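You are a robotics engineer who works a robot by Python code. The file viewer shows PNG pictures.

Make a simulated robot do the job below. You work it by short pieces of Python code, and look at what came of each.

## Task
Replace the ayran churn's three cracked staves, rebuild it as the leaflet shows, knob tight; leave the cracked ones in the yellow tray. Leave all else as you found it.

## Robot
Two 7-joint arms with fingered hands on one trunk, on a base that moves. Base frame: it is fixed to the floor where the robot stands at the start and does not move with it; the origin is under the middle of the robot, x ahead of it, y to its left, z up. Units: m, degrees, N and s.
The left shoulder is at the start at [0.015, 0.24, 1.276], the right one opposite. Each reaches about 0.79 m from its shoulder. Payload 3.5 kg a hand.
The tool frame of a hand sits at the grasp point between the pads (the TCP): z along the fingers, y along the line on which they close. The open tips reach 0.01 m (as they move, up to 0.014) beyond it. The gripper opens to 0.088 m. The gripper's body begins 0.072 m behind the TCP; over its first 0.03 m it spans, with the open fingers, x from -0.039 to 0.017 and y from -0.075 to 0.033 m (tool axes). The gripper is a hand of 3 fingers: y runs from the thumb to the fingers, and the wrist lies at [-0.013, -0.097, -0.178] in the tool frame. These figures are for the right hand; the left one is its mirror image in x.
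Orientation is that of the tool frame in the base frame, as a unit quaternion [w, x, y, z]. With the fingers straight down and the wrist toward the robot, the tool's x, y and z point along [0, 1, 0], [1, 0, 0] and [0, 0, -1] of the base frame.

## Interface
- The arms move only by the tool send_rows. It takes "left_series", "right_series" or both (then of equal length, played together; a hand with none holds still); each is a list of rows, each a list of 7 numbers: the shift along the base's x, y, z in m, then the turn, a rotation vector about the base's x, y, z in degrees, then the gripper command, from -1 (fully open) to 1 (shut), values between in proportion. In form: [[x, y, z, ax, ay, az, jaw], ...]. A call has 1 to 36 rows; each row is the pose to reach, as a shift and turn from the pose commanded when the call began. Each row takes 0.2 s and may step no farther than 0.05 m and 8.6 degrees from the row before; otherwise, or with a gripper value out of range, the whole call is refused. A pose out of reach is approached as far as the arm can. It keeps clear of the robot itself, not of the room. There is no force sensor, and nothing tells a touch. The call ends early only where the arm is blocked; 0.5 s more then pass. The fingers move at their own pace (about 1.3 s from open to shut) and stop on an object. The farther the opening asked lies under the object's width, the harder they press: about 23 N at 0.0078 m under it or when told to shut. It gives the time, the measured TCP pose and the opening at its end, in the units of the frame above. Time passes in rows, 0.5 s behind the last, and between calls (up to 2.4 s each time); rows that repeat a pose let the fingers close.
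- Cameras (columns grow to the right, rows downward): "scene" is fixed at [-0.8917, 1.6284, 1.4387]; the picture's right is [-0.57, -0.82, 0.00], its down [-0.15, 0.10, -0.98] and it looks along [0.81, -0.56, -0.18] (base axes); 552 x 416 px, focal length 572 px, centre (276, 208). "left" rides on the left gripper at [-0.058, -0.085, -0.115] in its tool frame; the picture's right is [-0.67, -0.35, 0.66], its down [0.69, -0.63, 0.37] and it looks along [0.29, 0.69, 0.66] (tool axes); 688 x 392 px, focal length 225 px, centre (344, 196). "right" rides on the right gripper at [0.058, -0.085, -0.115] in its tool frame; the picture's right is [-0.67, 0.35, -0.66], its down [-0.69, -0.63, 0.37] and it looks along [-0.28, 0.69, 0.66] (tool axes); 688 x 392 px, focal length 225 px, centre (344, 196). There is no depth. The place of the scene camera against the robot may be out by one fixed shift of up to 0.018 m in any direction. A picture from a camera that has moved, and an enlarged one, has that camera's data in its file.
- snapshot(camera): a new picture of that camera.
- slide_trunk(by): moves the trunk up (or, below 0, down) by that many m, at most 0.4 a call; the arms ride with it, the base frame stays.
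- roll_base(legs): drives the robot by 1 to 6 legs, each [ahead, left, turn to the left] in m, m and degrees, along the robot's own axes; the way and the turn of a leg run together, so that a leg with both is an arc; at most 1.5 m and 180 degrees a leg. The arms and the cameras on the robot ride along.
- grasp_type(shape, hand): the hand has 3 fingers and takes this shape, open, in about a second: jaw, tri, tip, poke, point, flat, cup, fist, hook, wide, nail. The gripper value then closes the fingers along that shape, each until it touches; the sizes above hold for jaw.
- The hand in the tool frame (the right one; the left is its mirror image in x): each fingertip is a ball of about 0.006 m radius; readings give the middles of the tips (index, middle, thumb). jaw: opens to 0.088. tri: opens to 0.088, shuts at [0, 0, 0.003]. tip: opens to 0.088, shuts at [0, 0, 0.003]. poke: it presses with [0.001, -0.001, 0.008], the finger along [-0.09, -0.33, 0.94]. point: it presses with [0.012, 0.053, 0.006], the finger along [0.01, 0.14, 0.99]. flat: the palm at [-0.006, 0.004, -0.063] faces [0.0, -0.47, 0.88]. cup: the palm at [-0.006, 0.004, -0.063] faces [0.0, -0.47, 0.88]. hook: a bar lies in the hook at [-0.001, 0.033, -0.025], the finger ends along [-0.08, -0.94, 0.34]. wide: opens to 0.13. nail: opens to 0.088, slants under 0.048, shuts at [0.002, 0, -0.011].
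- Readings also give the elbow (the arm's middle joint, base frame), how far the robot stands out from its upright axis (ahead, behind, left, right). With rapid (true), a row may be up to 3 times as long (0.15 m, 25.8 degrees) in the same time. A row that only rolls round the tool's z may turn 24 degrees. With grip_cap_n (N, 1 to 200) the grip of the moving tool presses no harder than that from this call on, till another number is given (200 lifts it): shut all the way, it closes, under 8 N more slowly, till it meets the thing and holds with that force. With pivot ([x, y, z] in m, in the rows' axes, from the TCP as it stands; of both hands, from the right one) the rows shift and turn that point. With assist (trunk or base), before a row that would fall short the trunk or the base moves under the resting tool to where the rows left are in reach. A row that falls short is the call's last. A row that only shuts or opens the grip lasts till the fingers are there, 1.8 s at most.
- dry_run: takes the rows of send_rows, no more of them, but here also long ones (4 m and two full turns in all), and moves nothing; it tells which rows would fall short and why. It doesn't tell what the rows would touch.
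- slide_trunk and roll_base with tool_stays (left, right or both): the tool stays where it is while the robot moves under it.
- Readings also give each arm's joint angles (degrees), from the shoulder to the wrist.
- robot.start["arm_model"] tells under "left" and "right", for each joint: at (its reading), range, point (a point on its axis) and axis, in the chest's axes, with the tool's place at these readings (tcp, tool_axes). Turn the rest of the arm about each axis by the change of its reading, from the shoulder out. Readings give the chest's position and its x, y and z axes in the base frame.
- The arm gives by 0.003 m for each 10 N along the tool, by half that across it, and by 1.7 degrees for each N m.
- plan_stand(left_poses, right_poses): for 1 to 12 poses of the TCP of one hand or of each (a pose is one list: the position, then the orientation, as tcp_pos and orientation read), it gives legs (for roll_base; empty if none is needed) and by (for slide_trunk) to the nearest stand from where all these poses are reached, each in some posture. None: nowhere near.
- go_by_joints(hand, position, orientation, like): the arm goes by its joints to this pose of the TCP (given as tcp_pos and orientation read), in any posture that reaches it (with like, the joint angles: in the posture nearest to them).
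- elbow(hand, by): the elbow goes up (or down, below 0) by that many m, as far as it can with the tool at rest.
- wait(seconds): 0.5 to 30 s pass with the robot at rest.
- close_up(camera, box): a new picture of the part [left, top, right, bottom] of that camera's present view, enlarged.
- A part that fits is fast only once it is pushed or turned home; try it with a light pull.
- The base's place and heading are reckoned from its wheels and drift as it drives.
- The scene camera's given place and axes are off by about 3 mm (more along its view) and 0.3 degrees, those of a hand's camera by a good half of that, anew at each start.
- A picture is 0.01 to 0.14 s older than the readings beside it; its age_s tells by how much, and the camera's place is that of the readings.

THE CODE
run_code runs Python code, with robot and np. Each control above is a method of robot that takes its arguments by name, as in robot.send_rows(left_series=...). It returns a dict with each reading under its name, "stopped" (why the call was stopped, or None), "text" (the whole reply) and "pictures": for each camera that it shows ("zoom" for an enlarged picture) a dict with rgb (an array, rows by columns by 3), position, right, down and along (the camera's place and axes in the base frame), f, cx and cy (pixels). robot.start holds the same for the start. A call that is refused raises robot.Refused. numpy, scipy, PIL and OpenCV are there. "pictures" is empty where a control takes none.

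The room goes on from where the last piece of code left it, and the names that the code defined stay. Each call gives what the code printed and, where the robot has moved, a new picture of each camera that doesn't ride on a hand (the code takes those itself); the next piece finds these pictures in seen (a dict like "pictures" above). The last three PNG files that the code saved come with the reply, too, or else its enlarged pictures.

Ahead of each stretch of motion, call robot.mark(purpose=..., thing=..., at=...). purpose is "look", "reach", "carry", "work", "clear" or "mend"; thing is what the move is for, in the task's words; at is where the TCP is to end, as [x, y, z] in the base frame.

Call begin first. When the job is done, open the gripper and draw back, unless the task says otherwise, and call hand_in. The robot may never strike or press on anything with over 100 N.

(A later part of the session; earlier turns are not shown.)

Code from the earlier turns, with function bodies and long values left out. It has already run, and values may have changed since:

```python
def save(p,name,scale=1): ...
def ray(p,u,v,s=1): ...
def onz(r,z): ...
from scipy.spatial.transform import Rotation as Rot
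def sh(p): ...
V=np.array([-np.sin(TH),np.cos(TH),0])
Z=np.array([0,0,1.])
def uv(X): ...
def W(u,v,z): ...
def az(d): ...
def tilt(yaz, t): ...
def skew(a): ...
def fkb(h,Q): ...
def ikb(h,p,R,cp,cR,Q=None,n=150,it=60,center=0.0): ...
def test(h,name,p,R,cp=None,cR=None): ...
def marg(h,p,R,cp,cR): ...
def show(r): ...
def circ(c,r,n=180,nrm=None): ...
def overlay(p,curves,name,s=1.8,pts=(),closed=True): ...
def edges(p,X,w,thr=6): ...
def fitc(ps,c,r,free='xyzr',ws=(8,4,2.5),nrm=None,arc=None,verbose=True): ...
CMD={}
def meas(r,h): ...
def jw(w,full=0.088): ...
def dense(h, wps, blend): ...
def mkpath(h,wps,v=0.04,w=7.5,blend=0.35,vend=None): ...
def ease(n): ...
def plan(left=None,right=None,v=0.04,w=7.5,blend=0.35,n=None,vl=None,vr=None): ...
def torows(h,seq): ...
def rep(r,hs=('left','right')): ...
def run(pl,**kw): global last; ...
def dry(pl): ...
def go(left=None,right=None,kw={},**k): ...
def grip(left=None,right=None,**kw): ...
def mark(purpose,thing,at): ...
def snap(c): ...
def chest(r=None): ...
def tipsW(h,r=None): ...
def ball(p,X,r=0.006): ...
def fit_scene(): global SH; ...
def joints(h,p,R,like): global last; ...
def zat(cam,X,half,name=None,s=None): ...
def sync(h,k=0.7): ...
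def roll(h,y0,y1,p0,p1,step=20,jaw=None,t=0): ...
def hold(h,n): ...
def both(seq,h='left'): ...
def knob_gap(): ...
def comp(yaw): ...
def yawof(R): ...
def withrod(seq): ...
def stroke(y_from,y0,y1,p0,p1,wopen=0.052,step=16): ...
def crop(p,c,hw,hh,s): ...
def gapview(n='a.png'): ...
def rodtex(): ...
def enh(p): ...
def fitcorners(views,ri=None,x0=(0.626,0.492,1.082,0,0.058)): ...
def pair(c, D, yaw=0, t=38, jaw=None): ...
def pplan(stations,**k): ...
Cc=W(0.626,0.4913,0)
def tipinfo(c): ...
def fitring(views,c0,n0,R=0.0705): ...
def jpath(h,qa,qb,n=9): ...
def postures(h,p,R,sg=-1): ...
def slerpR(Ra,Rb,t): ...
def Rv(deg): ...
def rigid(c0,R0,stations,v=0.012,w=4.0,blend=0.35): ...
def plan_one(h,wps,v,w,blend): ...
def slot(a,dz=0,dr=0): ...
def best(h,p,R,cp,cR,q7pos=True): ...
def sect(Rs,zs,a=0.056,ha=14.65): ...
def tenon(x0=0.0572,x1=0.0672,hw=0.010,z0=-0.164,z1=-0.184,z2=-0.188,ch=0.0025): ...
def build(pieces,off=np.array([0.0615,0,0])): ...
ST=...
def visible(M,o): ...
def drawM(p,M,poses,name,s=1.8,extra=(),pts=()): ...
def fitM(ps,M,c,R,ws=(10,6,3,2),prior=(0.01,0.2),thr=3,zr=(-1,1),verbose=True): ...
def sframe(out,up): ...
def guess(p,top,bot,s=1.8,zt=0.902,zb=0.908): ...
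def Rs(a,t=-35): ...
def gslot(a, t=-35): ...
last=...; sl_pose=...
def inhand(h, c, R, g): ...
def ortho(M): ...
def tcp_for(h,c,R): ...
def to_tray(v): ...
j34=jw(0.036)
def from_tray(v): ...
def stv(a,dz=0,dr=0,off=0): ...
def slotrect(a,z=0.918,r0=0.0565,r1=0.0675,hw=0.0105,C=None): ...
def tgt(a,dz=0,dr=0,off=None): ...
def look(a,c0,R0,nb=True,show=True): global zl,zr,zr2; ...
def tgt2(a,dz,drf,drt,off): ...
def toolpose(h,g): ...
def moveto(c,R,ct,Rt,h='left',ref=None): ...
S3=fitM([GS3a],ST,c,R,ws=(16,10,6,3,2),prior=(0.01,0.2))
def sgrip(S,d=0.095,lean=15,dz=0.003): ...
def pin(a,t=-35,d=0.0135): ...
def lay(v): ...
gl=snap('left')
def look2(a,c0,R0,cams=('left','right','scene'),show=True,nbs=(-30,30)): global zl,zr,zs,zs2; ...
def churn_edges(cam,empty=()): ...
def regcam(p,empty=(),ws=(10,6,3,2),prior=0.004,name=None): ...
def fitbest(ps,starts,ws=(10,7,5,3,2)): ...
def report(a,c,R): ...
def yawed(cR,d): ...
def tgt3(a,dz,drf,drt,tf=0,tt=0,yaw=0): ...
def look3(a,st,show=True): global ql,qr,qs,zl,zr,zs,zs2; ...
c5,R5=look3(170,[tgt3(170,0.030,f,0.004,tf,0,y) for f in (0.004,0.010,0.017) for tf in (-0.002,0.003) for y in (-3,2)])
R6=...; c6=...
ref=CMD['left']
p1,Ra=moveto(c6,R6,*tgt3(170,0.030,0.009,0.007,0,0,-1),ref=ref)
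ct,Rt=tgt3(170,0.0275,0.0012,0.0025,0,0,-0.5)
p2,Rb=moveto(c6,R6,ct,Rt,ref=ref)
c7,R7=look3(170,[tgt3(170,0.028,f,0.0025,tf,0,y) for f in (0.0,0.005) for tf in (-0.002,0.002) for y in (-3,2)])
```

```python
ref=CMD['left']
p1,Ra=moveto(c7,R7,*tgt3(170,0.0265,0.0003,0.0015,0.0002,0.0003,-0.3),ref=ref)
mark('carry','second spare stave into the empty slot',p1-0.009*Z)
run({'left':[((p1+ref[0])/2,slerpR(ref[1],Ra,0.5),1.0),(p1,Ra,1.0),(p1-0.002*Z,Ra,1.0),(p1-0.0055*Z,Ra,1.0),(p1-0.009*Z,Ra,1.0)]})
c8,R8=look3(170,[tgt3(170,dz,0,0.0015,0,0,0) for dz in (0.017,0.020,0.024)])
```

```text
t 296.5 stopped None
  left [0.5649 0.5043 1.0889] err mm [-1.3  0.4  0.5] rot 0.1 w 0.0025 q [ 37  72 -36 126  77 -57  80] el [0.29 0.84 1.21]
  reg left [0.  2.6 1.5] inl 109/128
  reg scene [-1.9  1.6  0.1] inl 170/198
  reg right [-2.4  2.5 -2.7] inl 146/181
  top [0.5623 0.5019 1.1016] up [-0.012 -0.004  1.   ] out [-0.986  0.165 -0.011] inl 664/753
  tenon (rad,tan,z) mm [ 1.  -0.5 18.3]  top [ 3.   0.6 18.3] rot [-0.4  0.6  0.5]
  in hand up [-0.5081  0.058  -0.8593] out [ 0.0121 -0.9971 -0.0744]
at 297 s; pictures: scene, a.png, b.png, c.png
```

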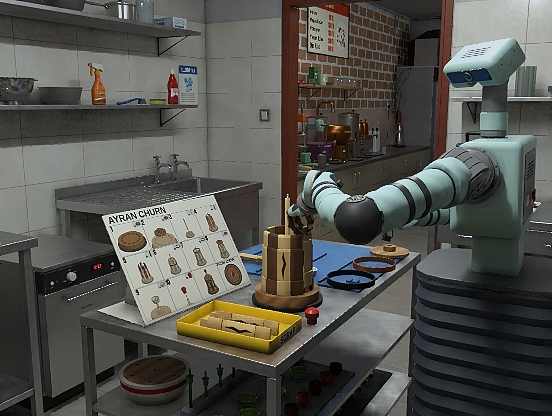

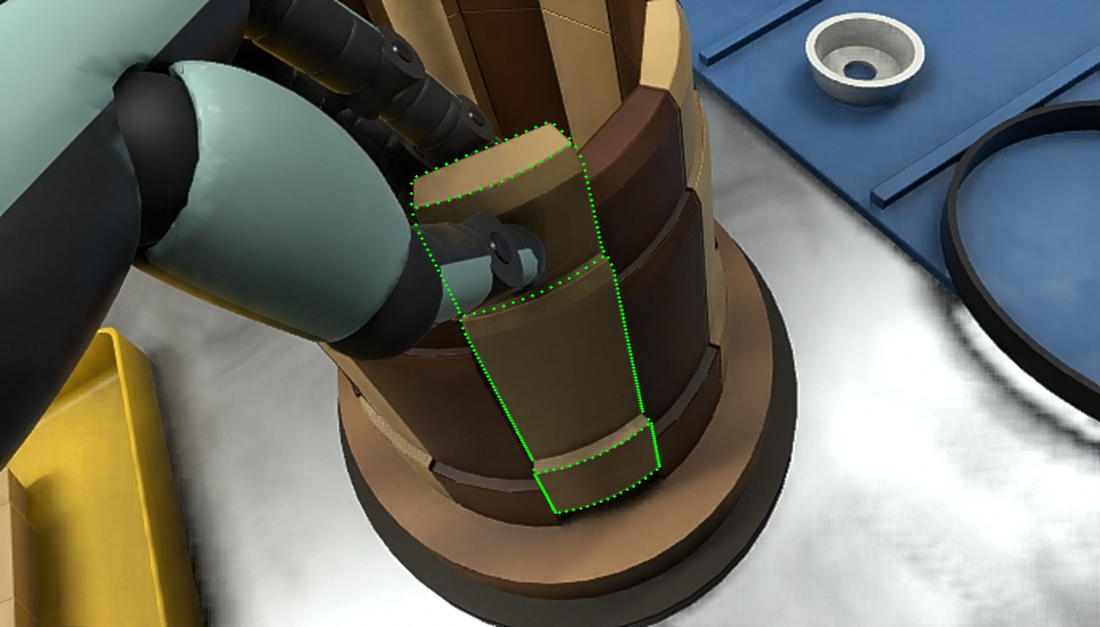

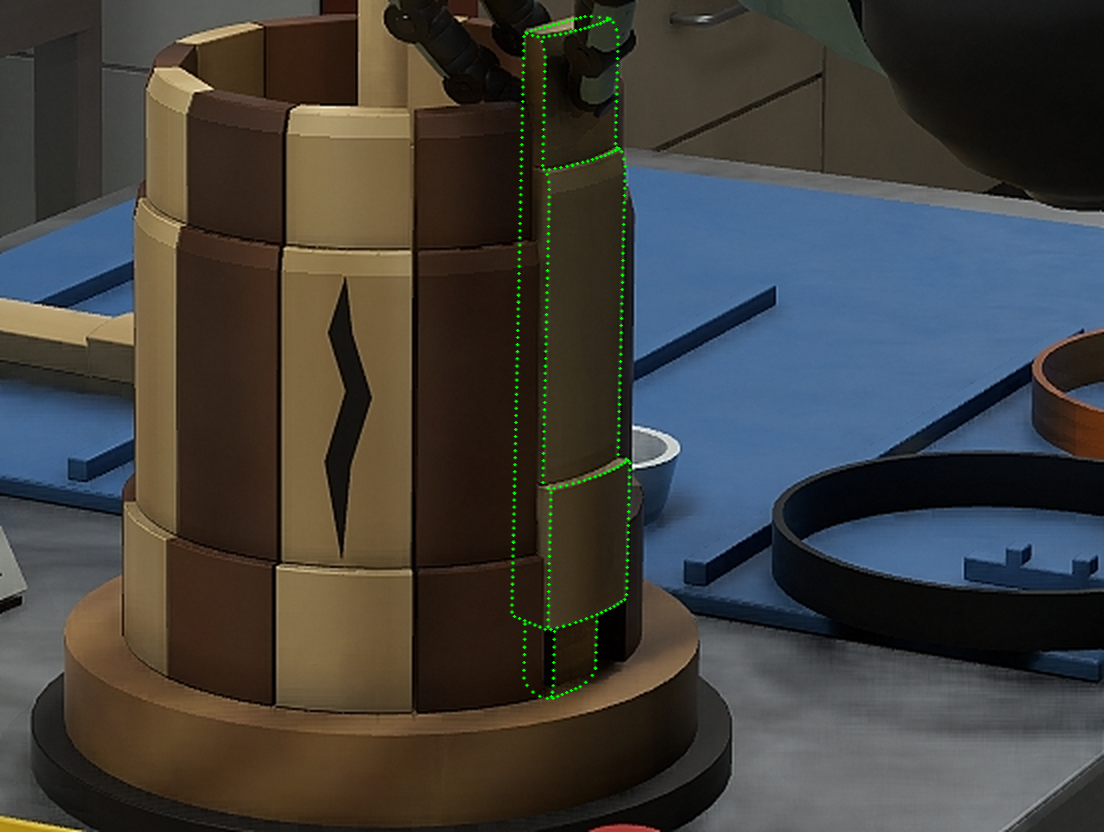

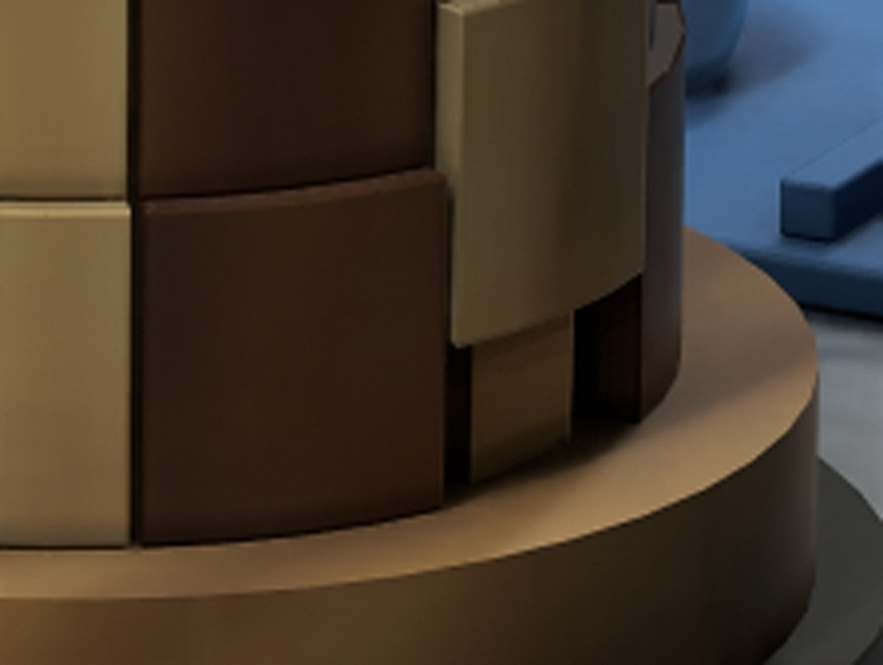

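```python
p0,R0h=CMD['left']
ph=p0-0.021*Z-0.0012*az(170)
mark('work','second spare stave pressed home',ph)
go(left=[(ph,R0h,None)],v=0.005)
zs2=zat('scene',Cc+0.06*az(170)+0.93*Z,14,'c.png')
zs=zat('scene',Cc+1.0*Z,42,'b.png')
print(last['text'])
p110,R110=pin(110,-30)
wayL=[(ph-0.012*R0h[:,2]+0.04*Z,R0h,None),(p110-0.025*R110[:,2]+0.02*Z,R110,None)]
r=dry(plan(left=wayL+[(p110,R110,None)]))
pg3,Rg3=sgrip(S3,d=0.105,lean=25); print(uv(pg3))
def pose7(p,R): q=Rot.from_matrix(R).as_quat(); return [float(x) for x in p]+[float(q[3]),float(q[0]),float(q[1]),float(q[2])]
print(robot.plan_stand(right_poses=[pose7(pg3,Rg3)])['text'])
r=dry(plan(right=[(pg3-0.06*Rg3[:,2],Rg3,None),(pg3,Rg3,None)]))
```

```text
t 298.0 stopped None
  left [0.5666 0.5048 1.0693] err mm [-0.8  1.1  1.9] rot 0.1 w 0.0025 q [ 35  70 -37 124  73 -55  78] el [0.28 0.83 1.2 ]
time: 298.0
left_tcp_pos: [0.2904, 0.7011, 1.0693]
left_orientation: [0.231, 0.567, 0.781, -0.124]
left_width: 0.0025
left_shape: jaw
left_fingertips: [[-0.0042, 0.0048, 0.0026], [0.0113, 0.0049, 0.0027], [0.0014, -0.0126, 0.0027]]
left_joint angles: [34.9, 70.1, -36.6, 124.2, 73.4, -55.4, 78.4]
left_elbow: [-0.1069, 0.8756, 1.1958]
right_tcp_pos: [0.357, 0.4969, 1.0757]
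right_orientation: [0.673, -0.257, 0.649, 0.246]
right_width: 0.0593
right_shape: jaw
right_fingertips: [[0.0052, 0.035, 0.0025], [-0.0095, 0.0352, 0.0032], [-0.0001, -0.0362, 0.0034]]
right_joint angles: [24.3, 48.4, -52.4, 127.8, -20.5, -18.9, -16.4]
right_elbow: [0.2862, 0.0158, 1.0811]
left joints allow a turn about the tool's z of: [20.0, -70.0]
trunk travel left (down, up): [-0.346, 0.109]
robot x, y, heading: [-0.0354, 0.3561, 25.2]
stands out: [0.486, 0.25, 0.574, 0.512]
chest position: [-0.0521, 0.3451, 1.2696]
chest axes: [[0.9026, 0.429, -0.0349], [-0.4293, 0.9032, -0.0004], [0.0313, 0.0153, 0.9994]]
dry 12 every row is in reach
left fingertips at the last pose, as now bent (base frame): [[0.305, 0.75, 1.07], [0.315, 0.76, 1.062], [0.297, 0.766, 1.068]]
[0.892  0.2241 0.9021]
legs: [[0.0, 0.0, 30.0]]
by: -0.3
dry 12 right hand would fall short: row 9, 10, 11, 12 (row 9: the arm is stretched; short by 0.019 m and 4.0 degrees; the last pose is in reach with the trunk moved by -0.25 m; with assist the robot looks for a place from which the rows are in reach)
right fingertips at the last pose, as now bent (base frame): [[0.688, 0.619, 0.898], [0.7, 0.625, 0.904], [0.723, 0.557, 0.9]]
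at 298 s; pictures: scene, c.png, b.png
```

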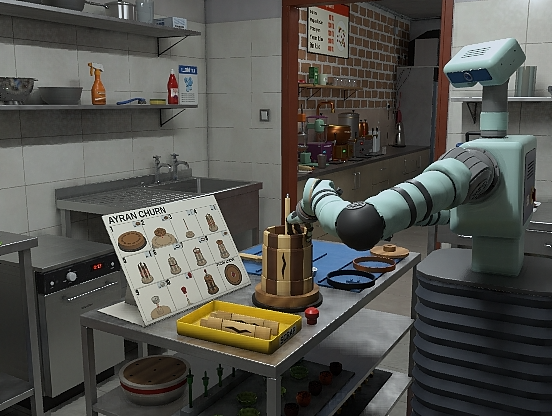

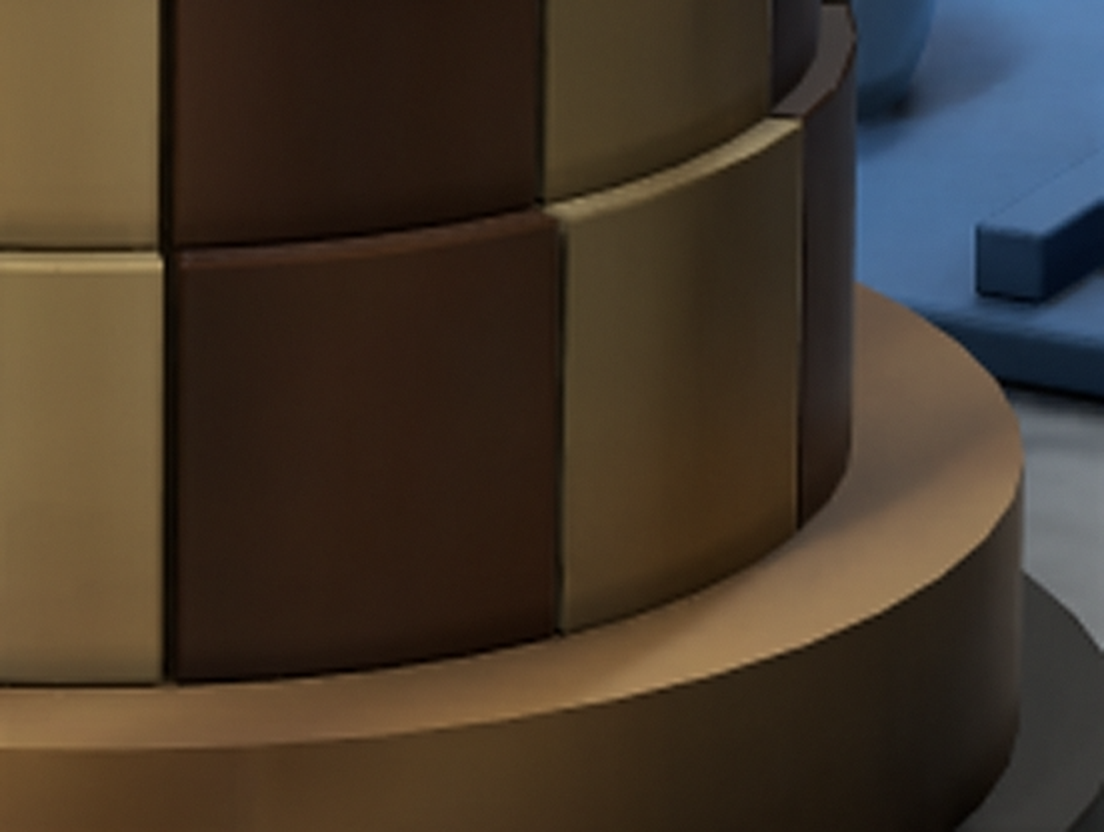

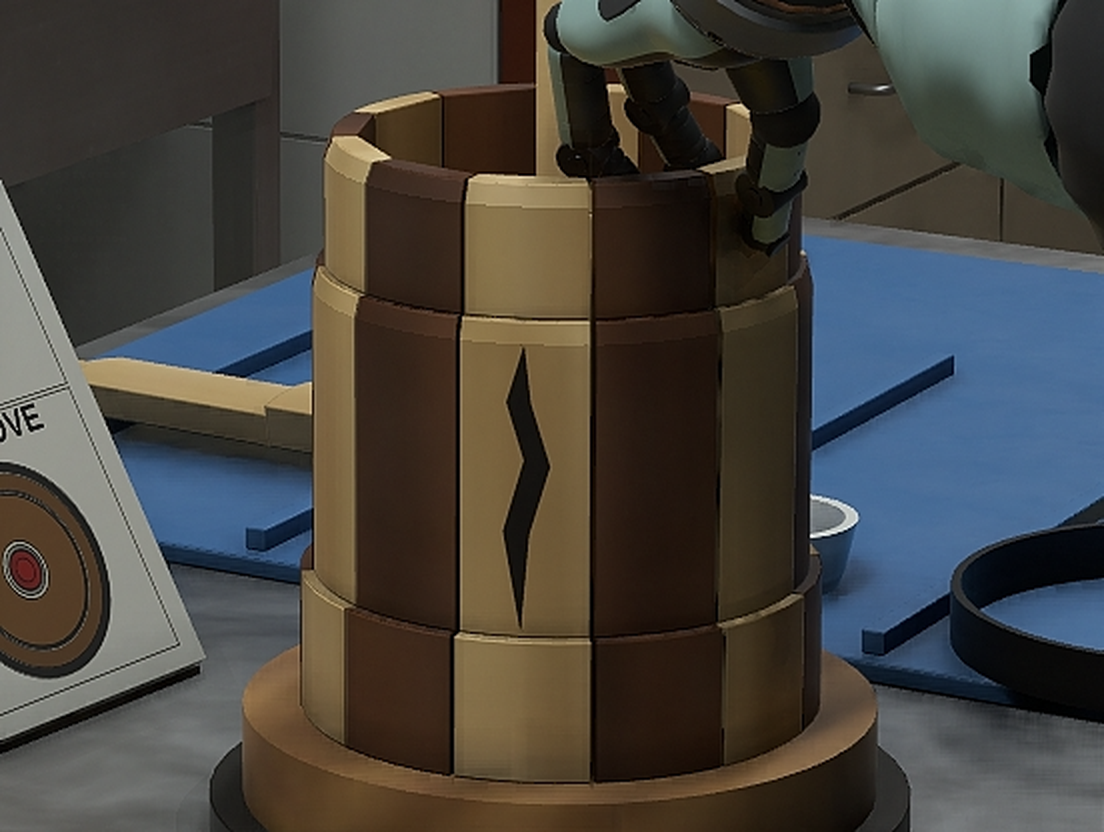

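```python
mark('clear','second spare stave',wayL[0][0])
run({'left':[(ph+0.002*Z,R0h,j34)]})
mark('reach','last cracked stave',wayL[1][0])
go(left=wayL,v=0.02)
zl=zat('left',sl_pose(110)[0]-0.06*Z,80); zs=zat('scene',Cc+1.0*Z,50)
K=fitM([zl,sh(zs)],ST,*sl_pose(110),ws=(8,5,3,2),zr=(-0.166,1)); print(uv(sl_pose(110)[0]),uv(p110))
drawM(zl,ST,[K],'b.png',1.6,pts=[p110]); drawM(sh(zs),ST,[K],'c.png',2)
for d,lean in ((0.105,20),(0.105,35),(0.112,45),(0.145,30),(0.145,45)):
    pg3,Rg3=sgrip(S3,d=d,lean=lean); print(d,lean)
    r=robot.dry_run(right_series=torows('right',plan(right=[(pg3-0.06*Rg3[:,2],Rg3,None),(pg3,Rg3,None)])['right'])); print(r['text'].split('\n')[0])
```

```text
t 298.7 stopped None
  left [0.567  0.5049 1.0697] err mm [-0.4  1.1  0.3] rot 0.2 w 0.0072 q [ 35  70 -37 124  74 -56  78] el [0.28 0.83 1.2 ]
t 302.0 stopped None
  left [0.6158 0.5532 1.1137] err mm [-0.6  0.8  2.2] rot 0.3 w 0.0375 q [  63   52  -42   65  155 -113    1] el [0.4  0.75 1.23]
  top [0.6062 0.5463 1.0811] up [-0.004 -0.01   1.   ] out [-0.507  0.862  0.007] inl 368/444
[0.605  0.5491 1.0833] [0.6046 0.5482 1.0698]
0.105 20
right hand would fall short: row 10, 11, 12, 13 (row 10: the arm is stretched; short by 0.032 m and 6.0 degrees; the last pose is in reach with the trunk moved by -0.25 m; with assist the robot looks for a place from which the rows are in reach)
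0.105 35
right hand would fall short: row 10, 11, 12 (row 10: the arm is stretched; short by 0.036 m and 5.0 degrees; the last pose is in reach with the trunk moved by -0.25 m; with assist the robot looks for a place from which the rows are in reach)
0.112 45
right hand would fall short: row 9, 10, 11 (row 9: the arm is stretched; short by 0.009 m and 1.0 degrees; the last pose is in reach with the trunk moved by -0.2 m; with assist the robot looks for a place from which the rows are in reach)
0.145 30
right hand would fall short: row 9, 10, 11 (row 9: the arm is stretched; short by 0.011 m and 2.0 degrees; the last pose is in reach with the trunk moved by -0.2 m; with assist the robot looks for a place from which the rows are in reach)
0.145 45
right hand would fall short: row 10, 11 (row 10: the arm is stretched; short by 0.018 m and 0.0 degrees; the last pose is in reach with the trunk moved by -0.15 m; with assist the robot looks for a place from which the rows are in reach)
at 302 s; pictures: scene, b.png, c.png
```

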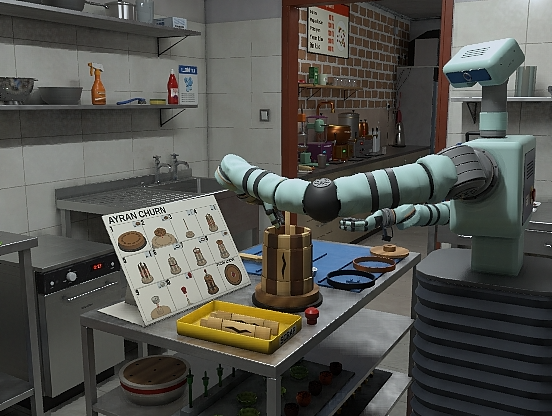

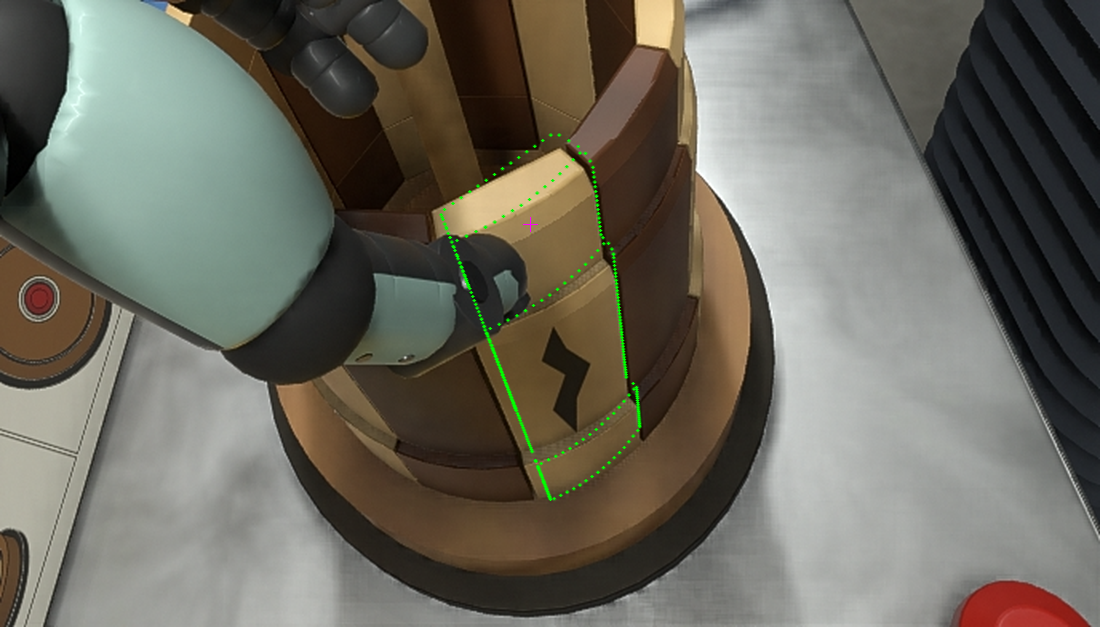

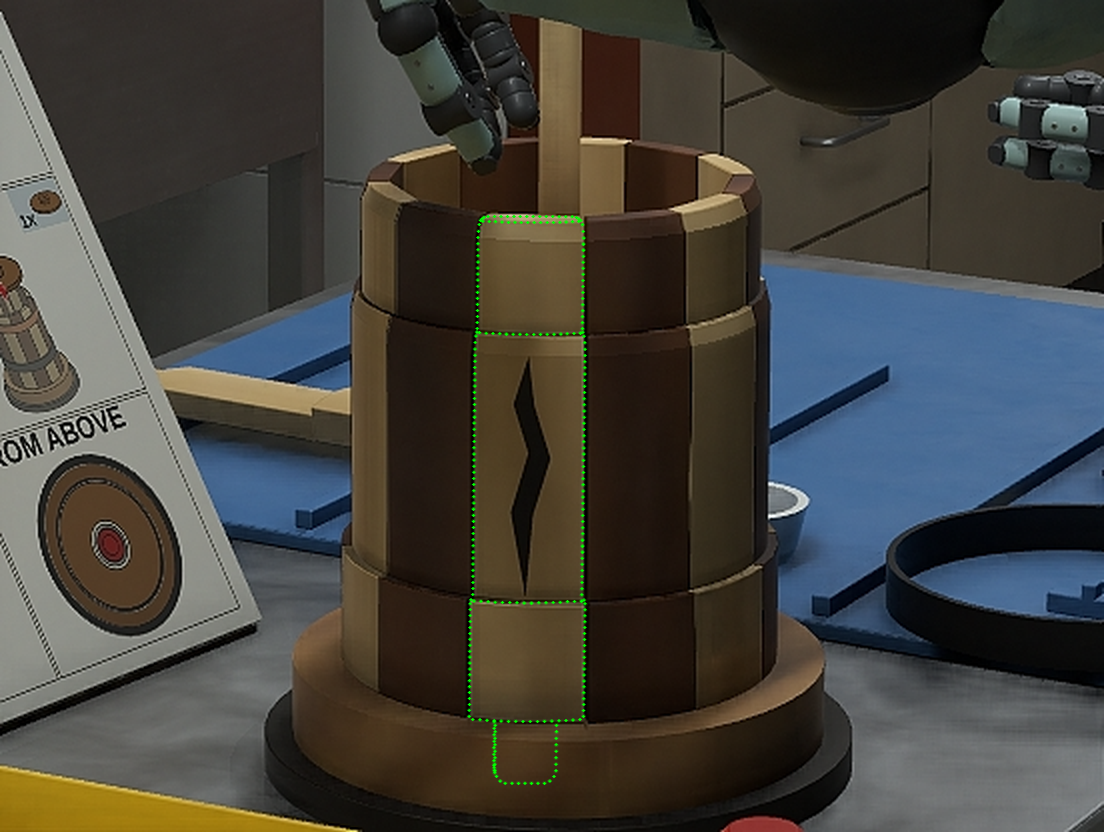

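```python
for px in [(890,365),(660,600),(606,162),(870,335),(850,392),(700,552)]:
    print(px,uv(onz(ray(gl,*px,1.6),0.917)))
zt=zat('scene',W(0.6,0.76,0.91),36)
T2=fitM([sh(zt)],ST,W(0.523,0.771,0.899),sframe(az(92)+0.27*Z,-az(3)),ws=(12,8,6,3,2),prior=(0.005,0.1))
print(uv(T2[0]-0.165*T2[1][:,2]))
drawM(sh(zt),ST,[T2],'a.png',2,pts=[onz(ray(gl,*px,1.6),0.917) for px in [(890,365),(660,600),(606,162)]])
```

```text
(890, 365) [0.4923 0.8273 0.917 ]
(660, 600) [0.7344 0.8367 0.917 ]
(606, 162) [0.4976 0.6645 0.917 ]
(870, 335) [0.4888 0.8193 0.917 ]
(850, 392) [0.5065 0.8255 0.917 ]
(700, 552) [0.6434 0.831  0.917 ]
  top [0.5586 0.7099 0.8697] up [-0.988 -0.149 -0.041] out [-0.155  0.953  0.26 ] inl 175/227
[0.7216 0.7345 0.8765]
at 302 s; pictures: a.png
```

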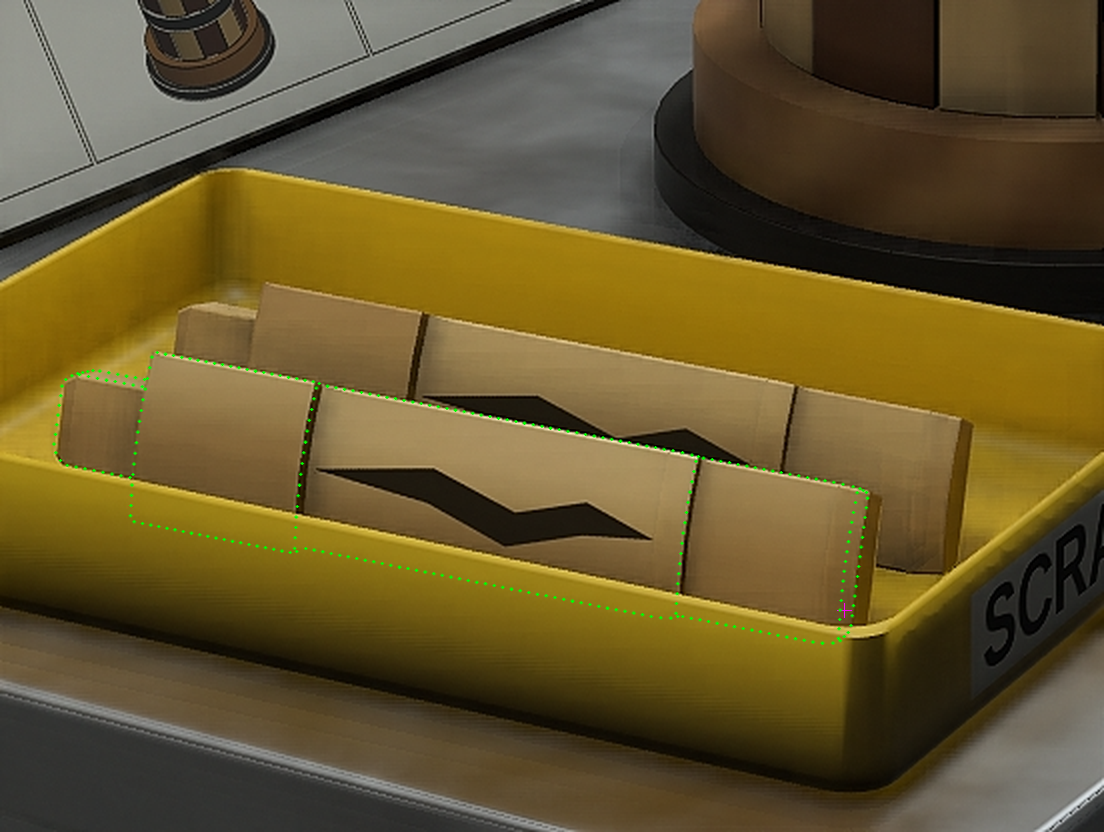

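```python
p110=p110+W(0.0005,0.001,0)
mark('reach','last cracked stave',p110)
go(left=[(p110-0.008*R110[:,2]+0.006*Z,R110,None),(p110,R110,None)],v=0.012)
grip(left=1.0)
assert 0.0015<last['left_width']<0.009
wl=[(p110+0.035*Z,R110,None),(p110+0.044*Z+0.045*az(110),R110,None)]
mark('carry','last cracked stave out of the churn',wl[-1][0])
go(left=wl,v=0.011,blend=0.2)
zs=zat('scene',Cc+1.0*Z,50,'c.png'); zl=zat('left',CMD['left'][0]-0.06*Z,80,'b.png')
wl=[(W(0.55,0.70,1.128),tilt(-75,-14),None),(W(0.527,0.797,1.08),tilt(-84,14),None),(W(0.538,0.799,0.99),tilt(-89,38),None)]
pl=plan(left=wl,v=0.032,w=6.5); r=dry(pl)
```

```text
t 303.4 stopped None
  left [0.6049 0.5489 1.0702] err mm [-0.2 -0.3  0.4] rot 0.3 w 0.0375 q [  57   52  -41   68  150 -108   -2] el [0.39 0.75 1.2 ]
t 305.3 stopped None
  left [0.605  0.5493 1.0704] err mm [-0.2  0.1  0.6] rot 0.2 w 0.0088 q [  57   52  -41   68  150 -108   -2] el [0.39 0.76 1.2 ]
t 307.4 stopped None
  left [0.5892 0.5927 1.1153] err mm [-0.6  1.2  1.5] rot 0.2 w 0.006 q [  58   60  -40   72  158 -114    1] el [0.37 0.78 1.22]
dry 13 every row is in reach
left fingertips at the last pose, as now bent (base frame): [[0.137, 0.948, 0.985], [0.148, 0.952, 0.994], [0.133, 0.965, 0.989]]
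at 307 s; pictures: scene, c.png, b.png
```

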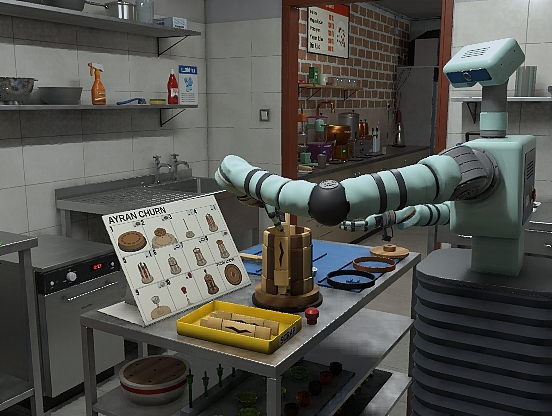

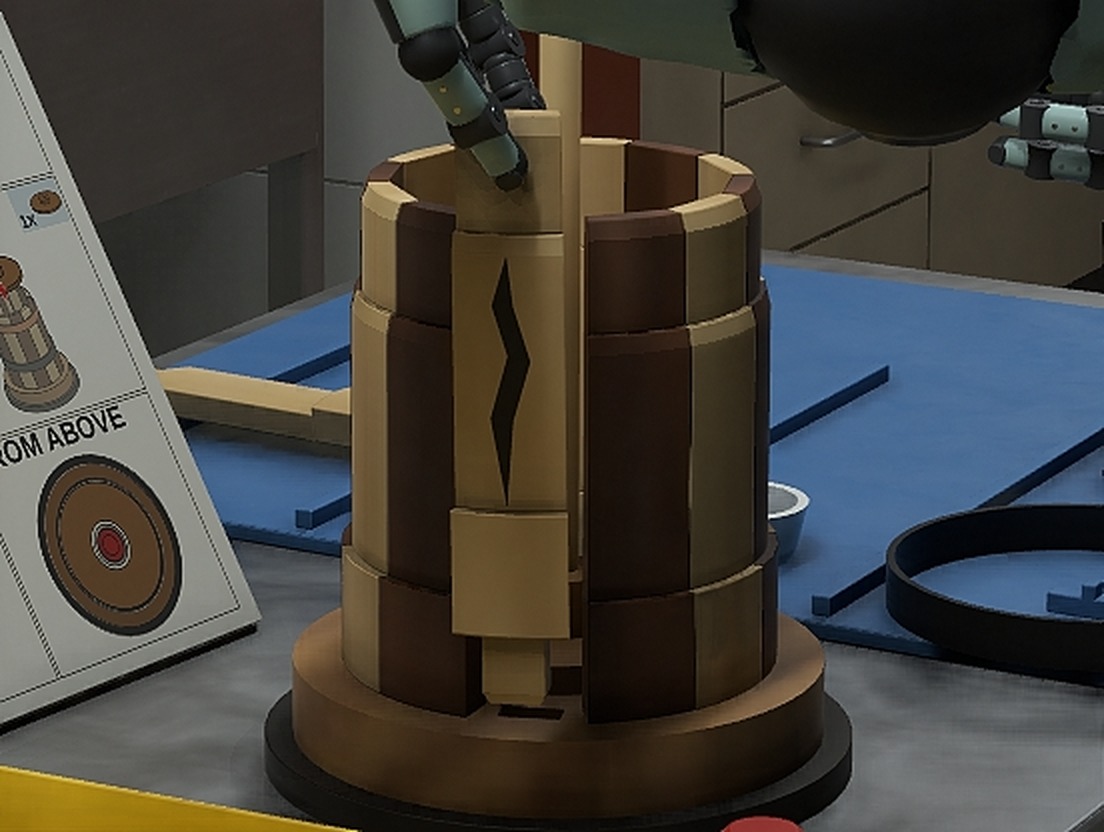

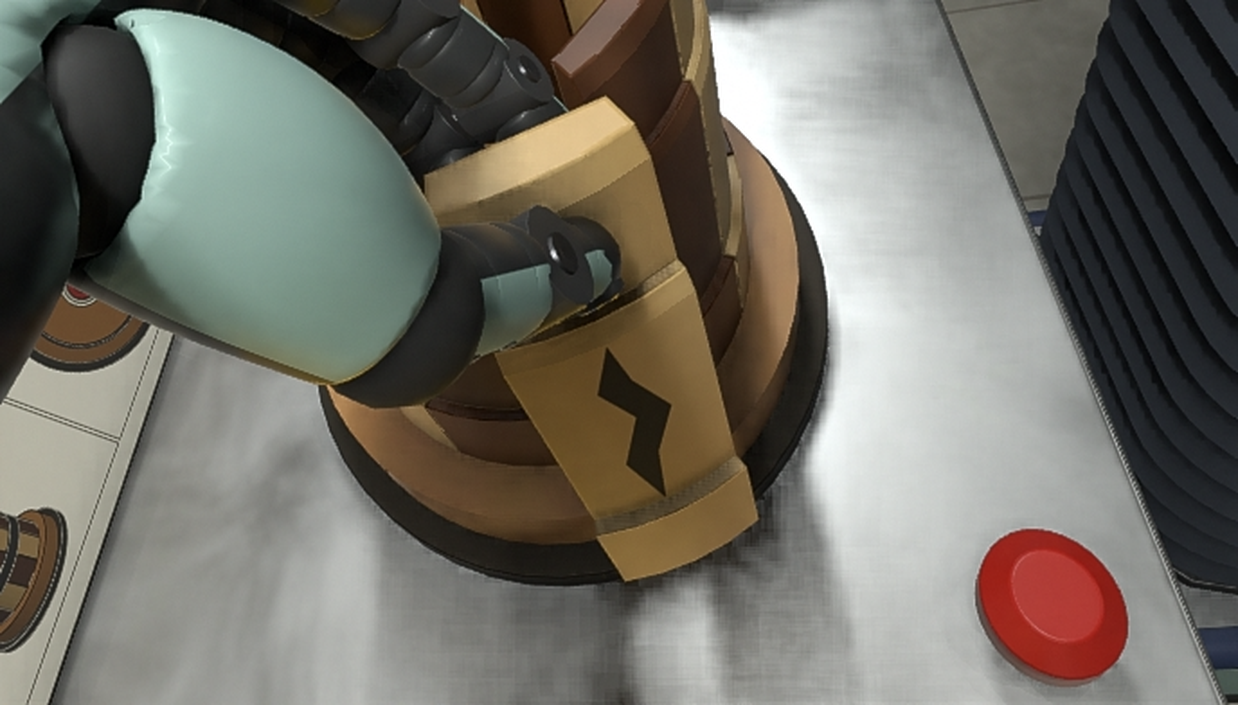

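```python
wl=[(W(0.55,0.70,1.13),tilt(-75,-12),None),(W(0.527,0.797,1.085),tilt(-84,18),None),(W(0.538,0.798,0.995),tilt(-90,44),None)]
mark('carry','last cracked stave to the yellow tray',wl[-1][0])
go(left=wl,v=0.032,w=6.5)
zt=zat('scene',W(0.6,0.79,0.94),45,'a.png')
gl=snap('left'); save(gl,'b.png',1.6)
pm,Rm=meas(last,'left')
zl=zat('left',W(0.62,0.8,0.95),80)
st=[]
for dr_ in (20,26,32):
    for y in (0,4,8):
        up=-az(y)*np.cos(np.radians(dr_))+Z*np.sin(np.radians(dr_)); st.append((pm+0.013*up+0.002*V,sframe(az(90+y),up)))
c,R=fitbest([zl,sh(zt)],st); print(uv(c-0.189*R[:,2]))
drawM(zl,ST,[(c,R)],'c.png',1.6)
```

```text
t 311.4 stopped None
  left [0.539  0.799  0.9953] err mm [1.  1.  0.3] rot 0.2 w 0.0061 q [ -4  53  19  92 124 -85 -94] el [0.15 0.82 1.09]
  top [0.5264 0.7996 0.9976] up [-0.912 -0.019  0.409] out [0.005 0.998 0.059] inl 305/403
[0.6988 0.8032 0.9203]
at 311 s; pictures: scene, a.png, b.png, c.png
```

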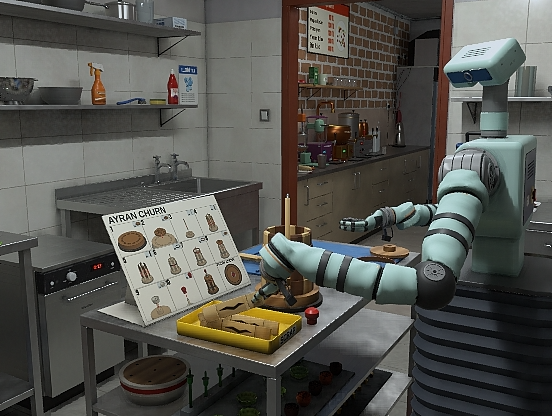

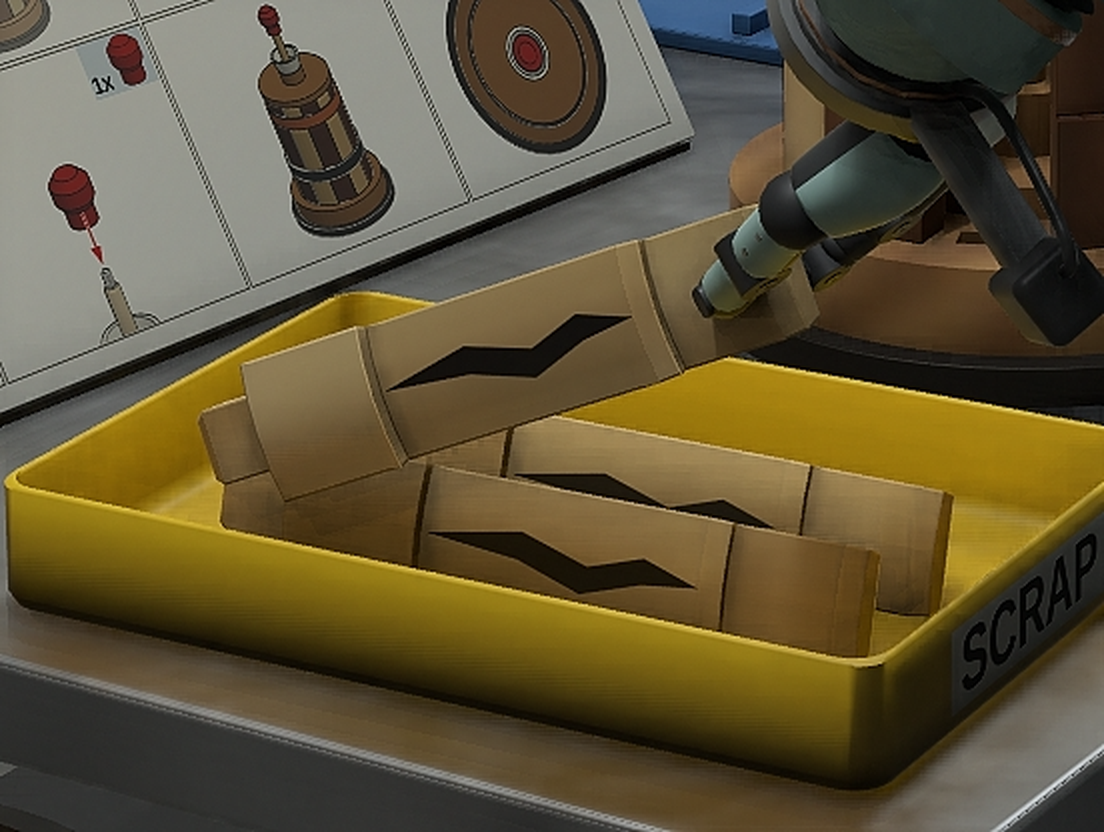

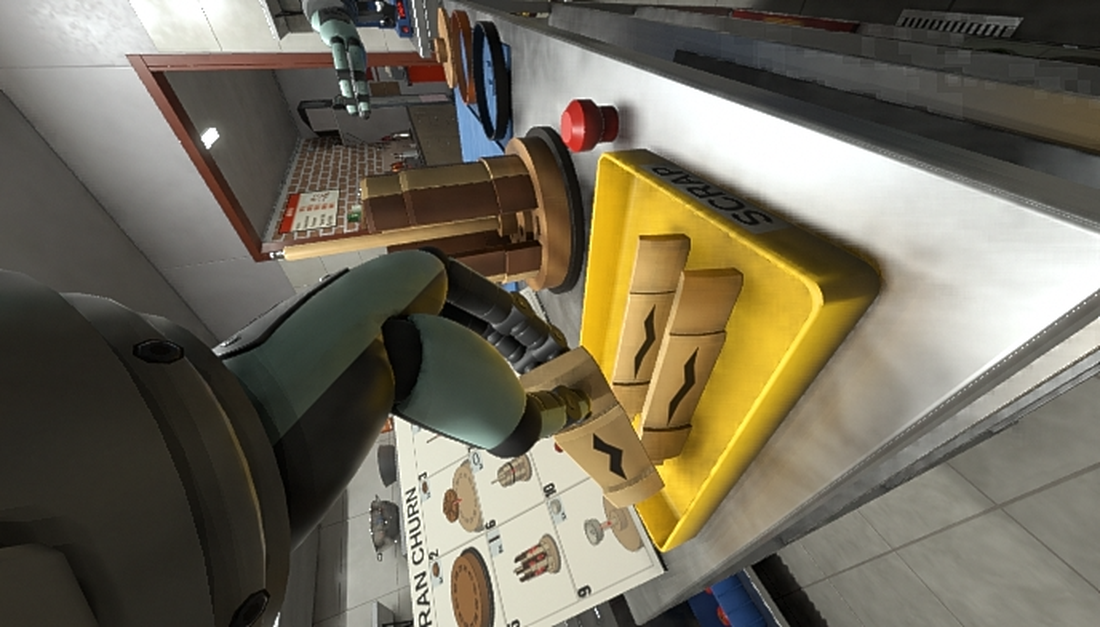

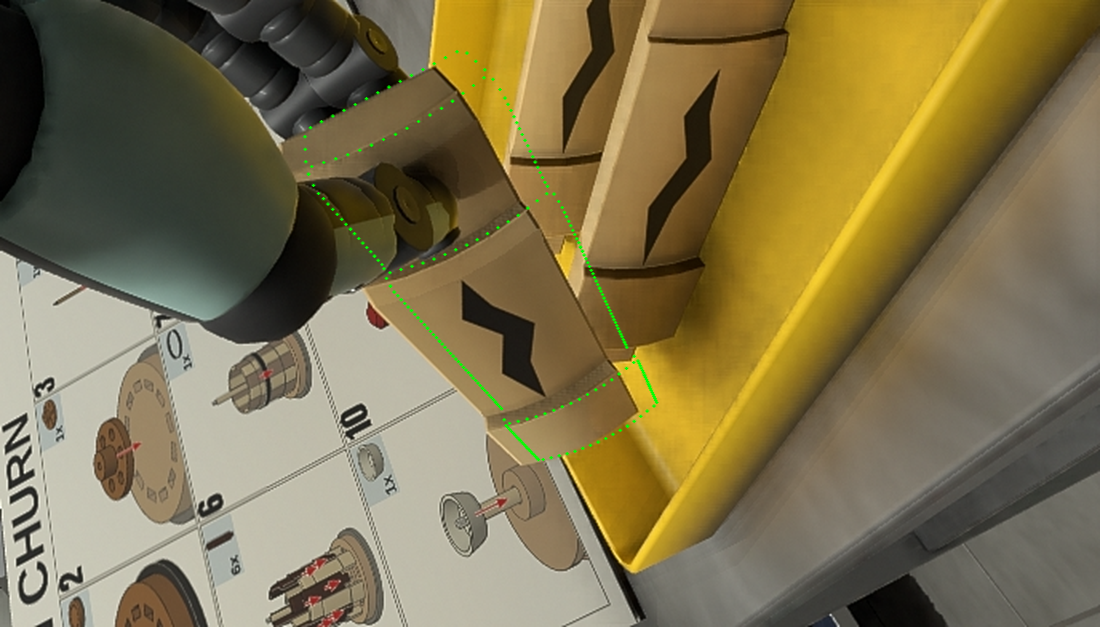

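```python
wl=[(W(0.537,0.7995,0.96),tilt(-87.5,44),None),(W(0.531,0.7995,0.909),tilt(-87.5,41),None)]
mark('carry','last cracked stave into the yellow tray',wl[-1][0])
go(left=wl,v=0.018)
zt=zat('scene',W(0.6,0.79,0.92),40,'a.png')
gl=snap('left'); save(gl,'b.png',1.6)
```

```text
t 313.4 stopped None
  left [0.5312 0.799  0.9089] err mm [ 0.2 -0.5 -0.1] rot 0.4 w 0.0063 q [  -3   46   16   84  118  -83 -103] el [0.15 0.79 1.06]
at 313 s; pictures: scene, a.png, b.png
```

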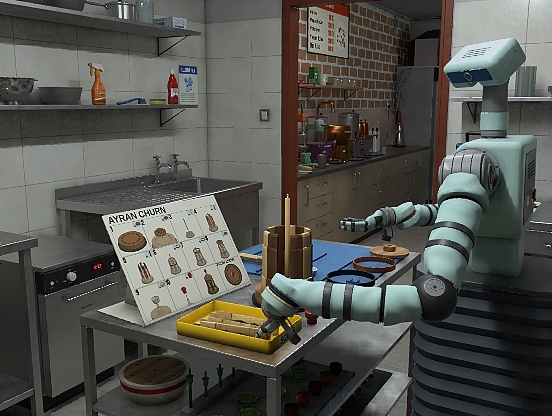

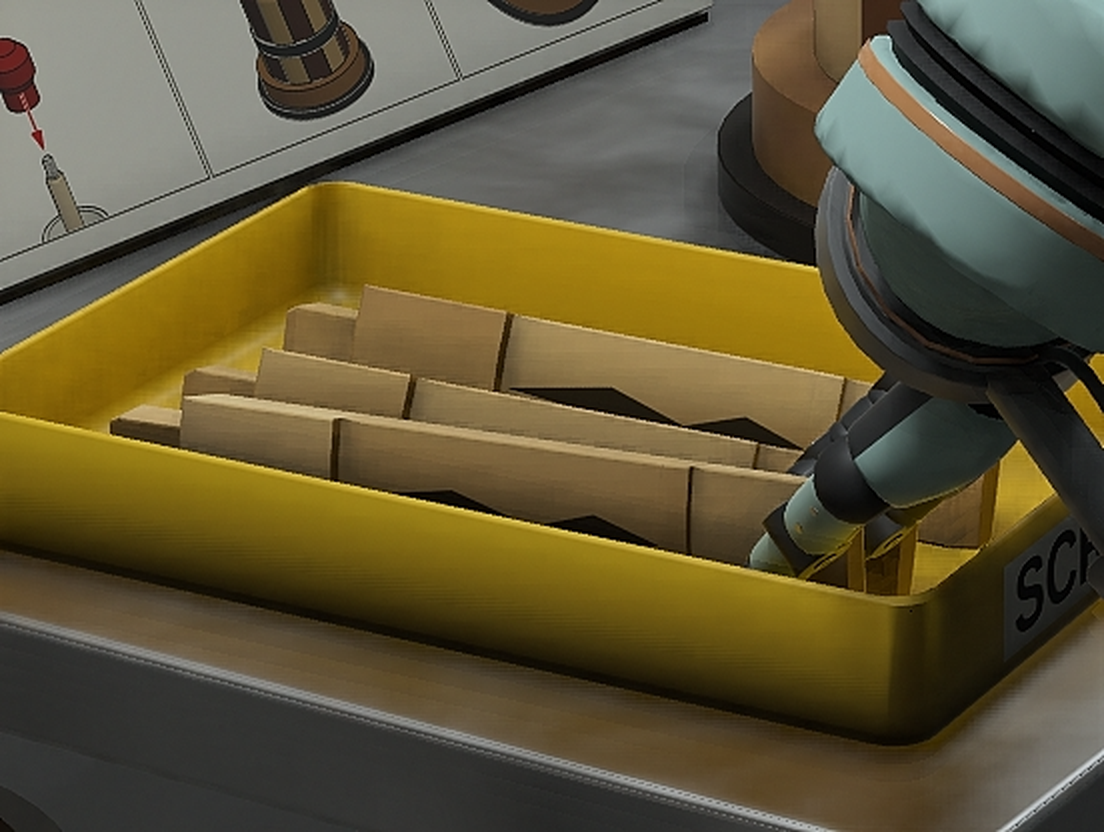

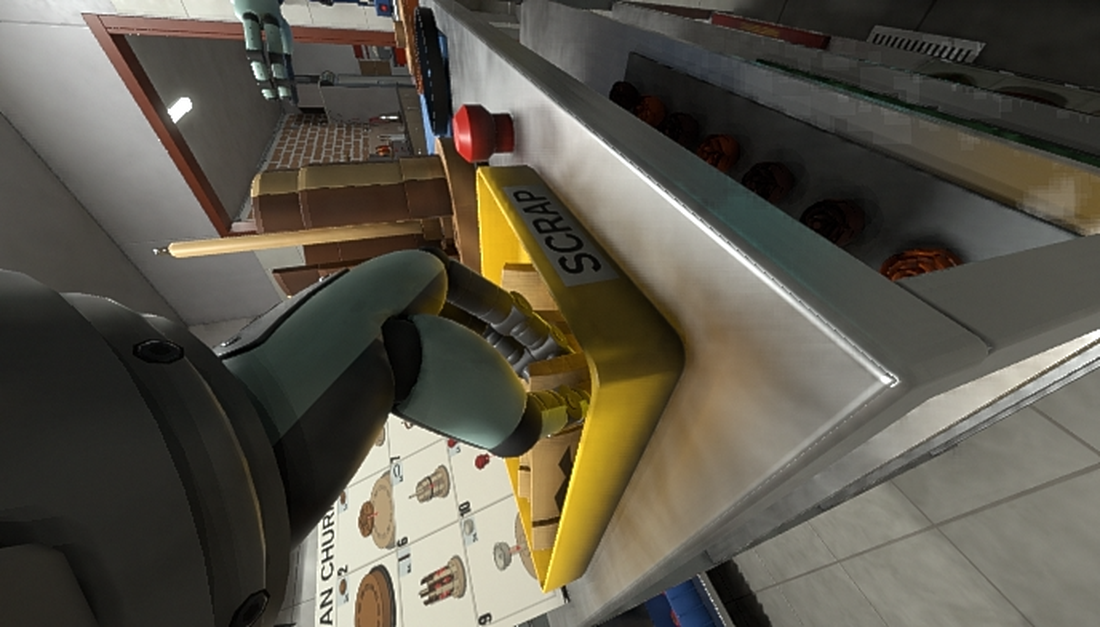

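```python
mark('clear','last cracked stave in the yellow tray',W(0.52,0.795,0.97))
grip(left=jw(0.021))
pg3,Rg3=sgrip(S3,d=0.108,lean=28)
wl=[(W(0.522,0.799,0.965),tilt(-87.5,39),None),(W(0.52,0.78,1.07),tilt(-74,12),j34),(W(0.52,0.72,1.16),tilt(-55,-12),None)]
wr=[(W(0.62,0.25,1.09),slerpR(CMD['right'][1],Rg3,0.4),None),(W(0.76,0.224,1.07),Rg3,None)]
pl=plan(left=wl,right=wr,v=0.035); r=dry(pl)
mark('reach','third spare stave',wr[-1][0])
run(pl)
zt=zat('scene',W(0.6,0.79,0.92),40,'a.png')
gr=snap('right'); save(gr,'b.png',1.6)
```

```text
t 314.9 stopped None
  left [0.5307 0.7996 0.9095] err mm [-0.3  0.1  0.5] rot 0.3 w 0.0219 q [  -3   46   16   84  118  -82 -102] el [0.15 0.79 1.07]
dry 11 every row is in reach
left fingertips at the last pose, as now bent (base frame): [[0.166, 0.862, 1.158], [0.172, 0.875, 1.156], [0.138, 0.885, 1.158]]
right fingertips at the last pose, as now bent (base frame): [[0.57, 0.562, 1.065], [0.581, 0.567, 1.072], [0.604, 0.499, 1.068]]
t 318.7 stopped None
  left [0.5215 0.7198 1.1605] err mm [ 1.5 -0.2  0.5] rot 0.2 w 0.0342 q [ 27  89 -13  95 152 -94  -9] el [0.22 0.87 1.28]
  right [0.7599 0.2221 1.071 ] err mm [-0.1 -1.9  1. ] rot 0.4 w 0.0593 q [ 112   31 -146   65   31   36   36] el [0.45 0.07 1.39]
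at 319 s; pictures: scene, a.png, b.png
```

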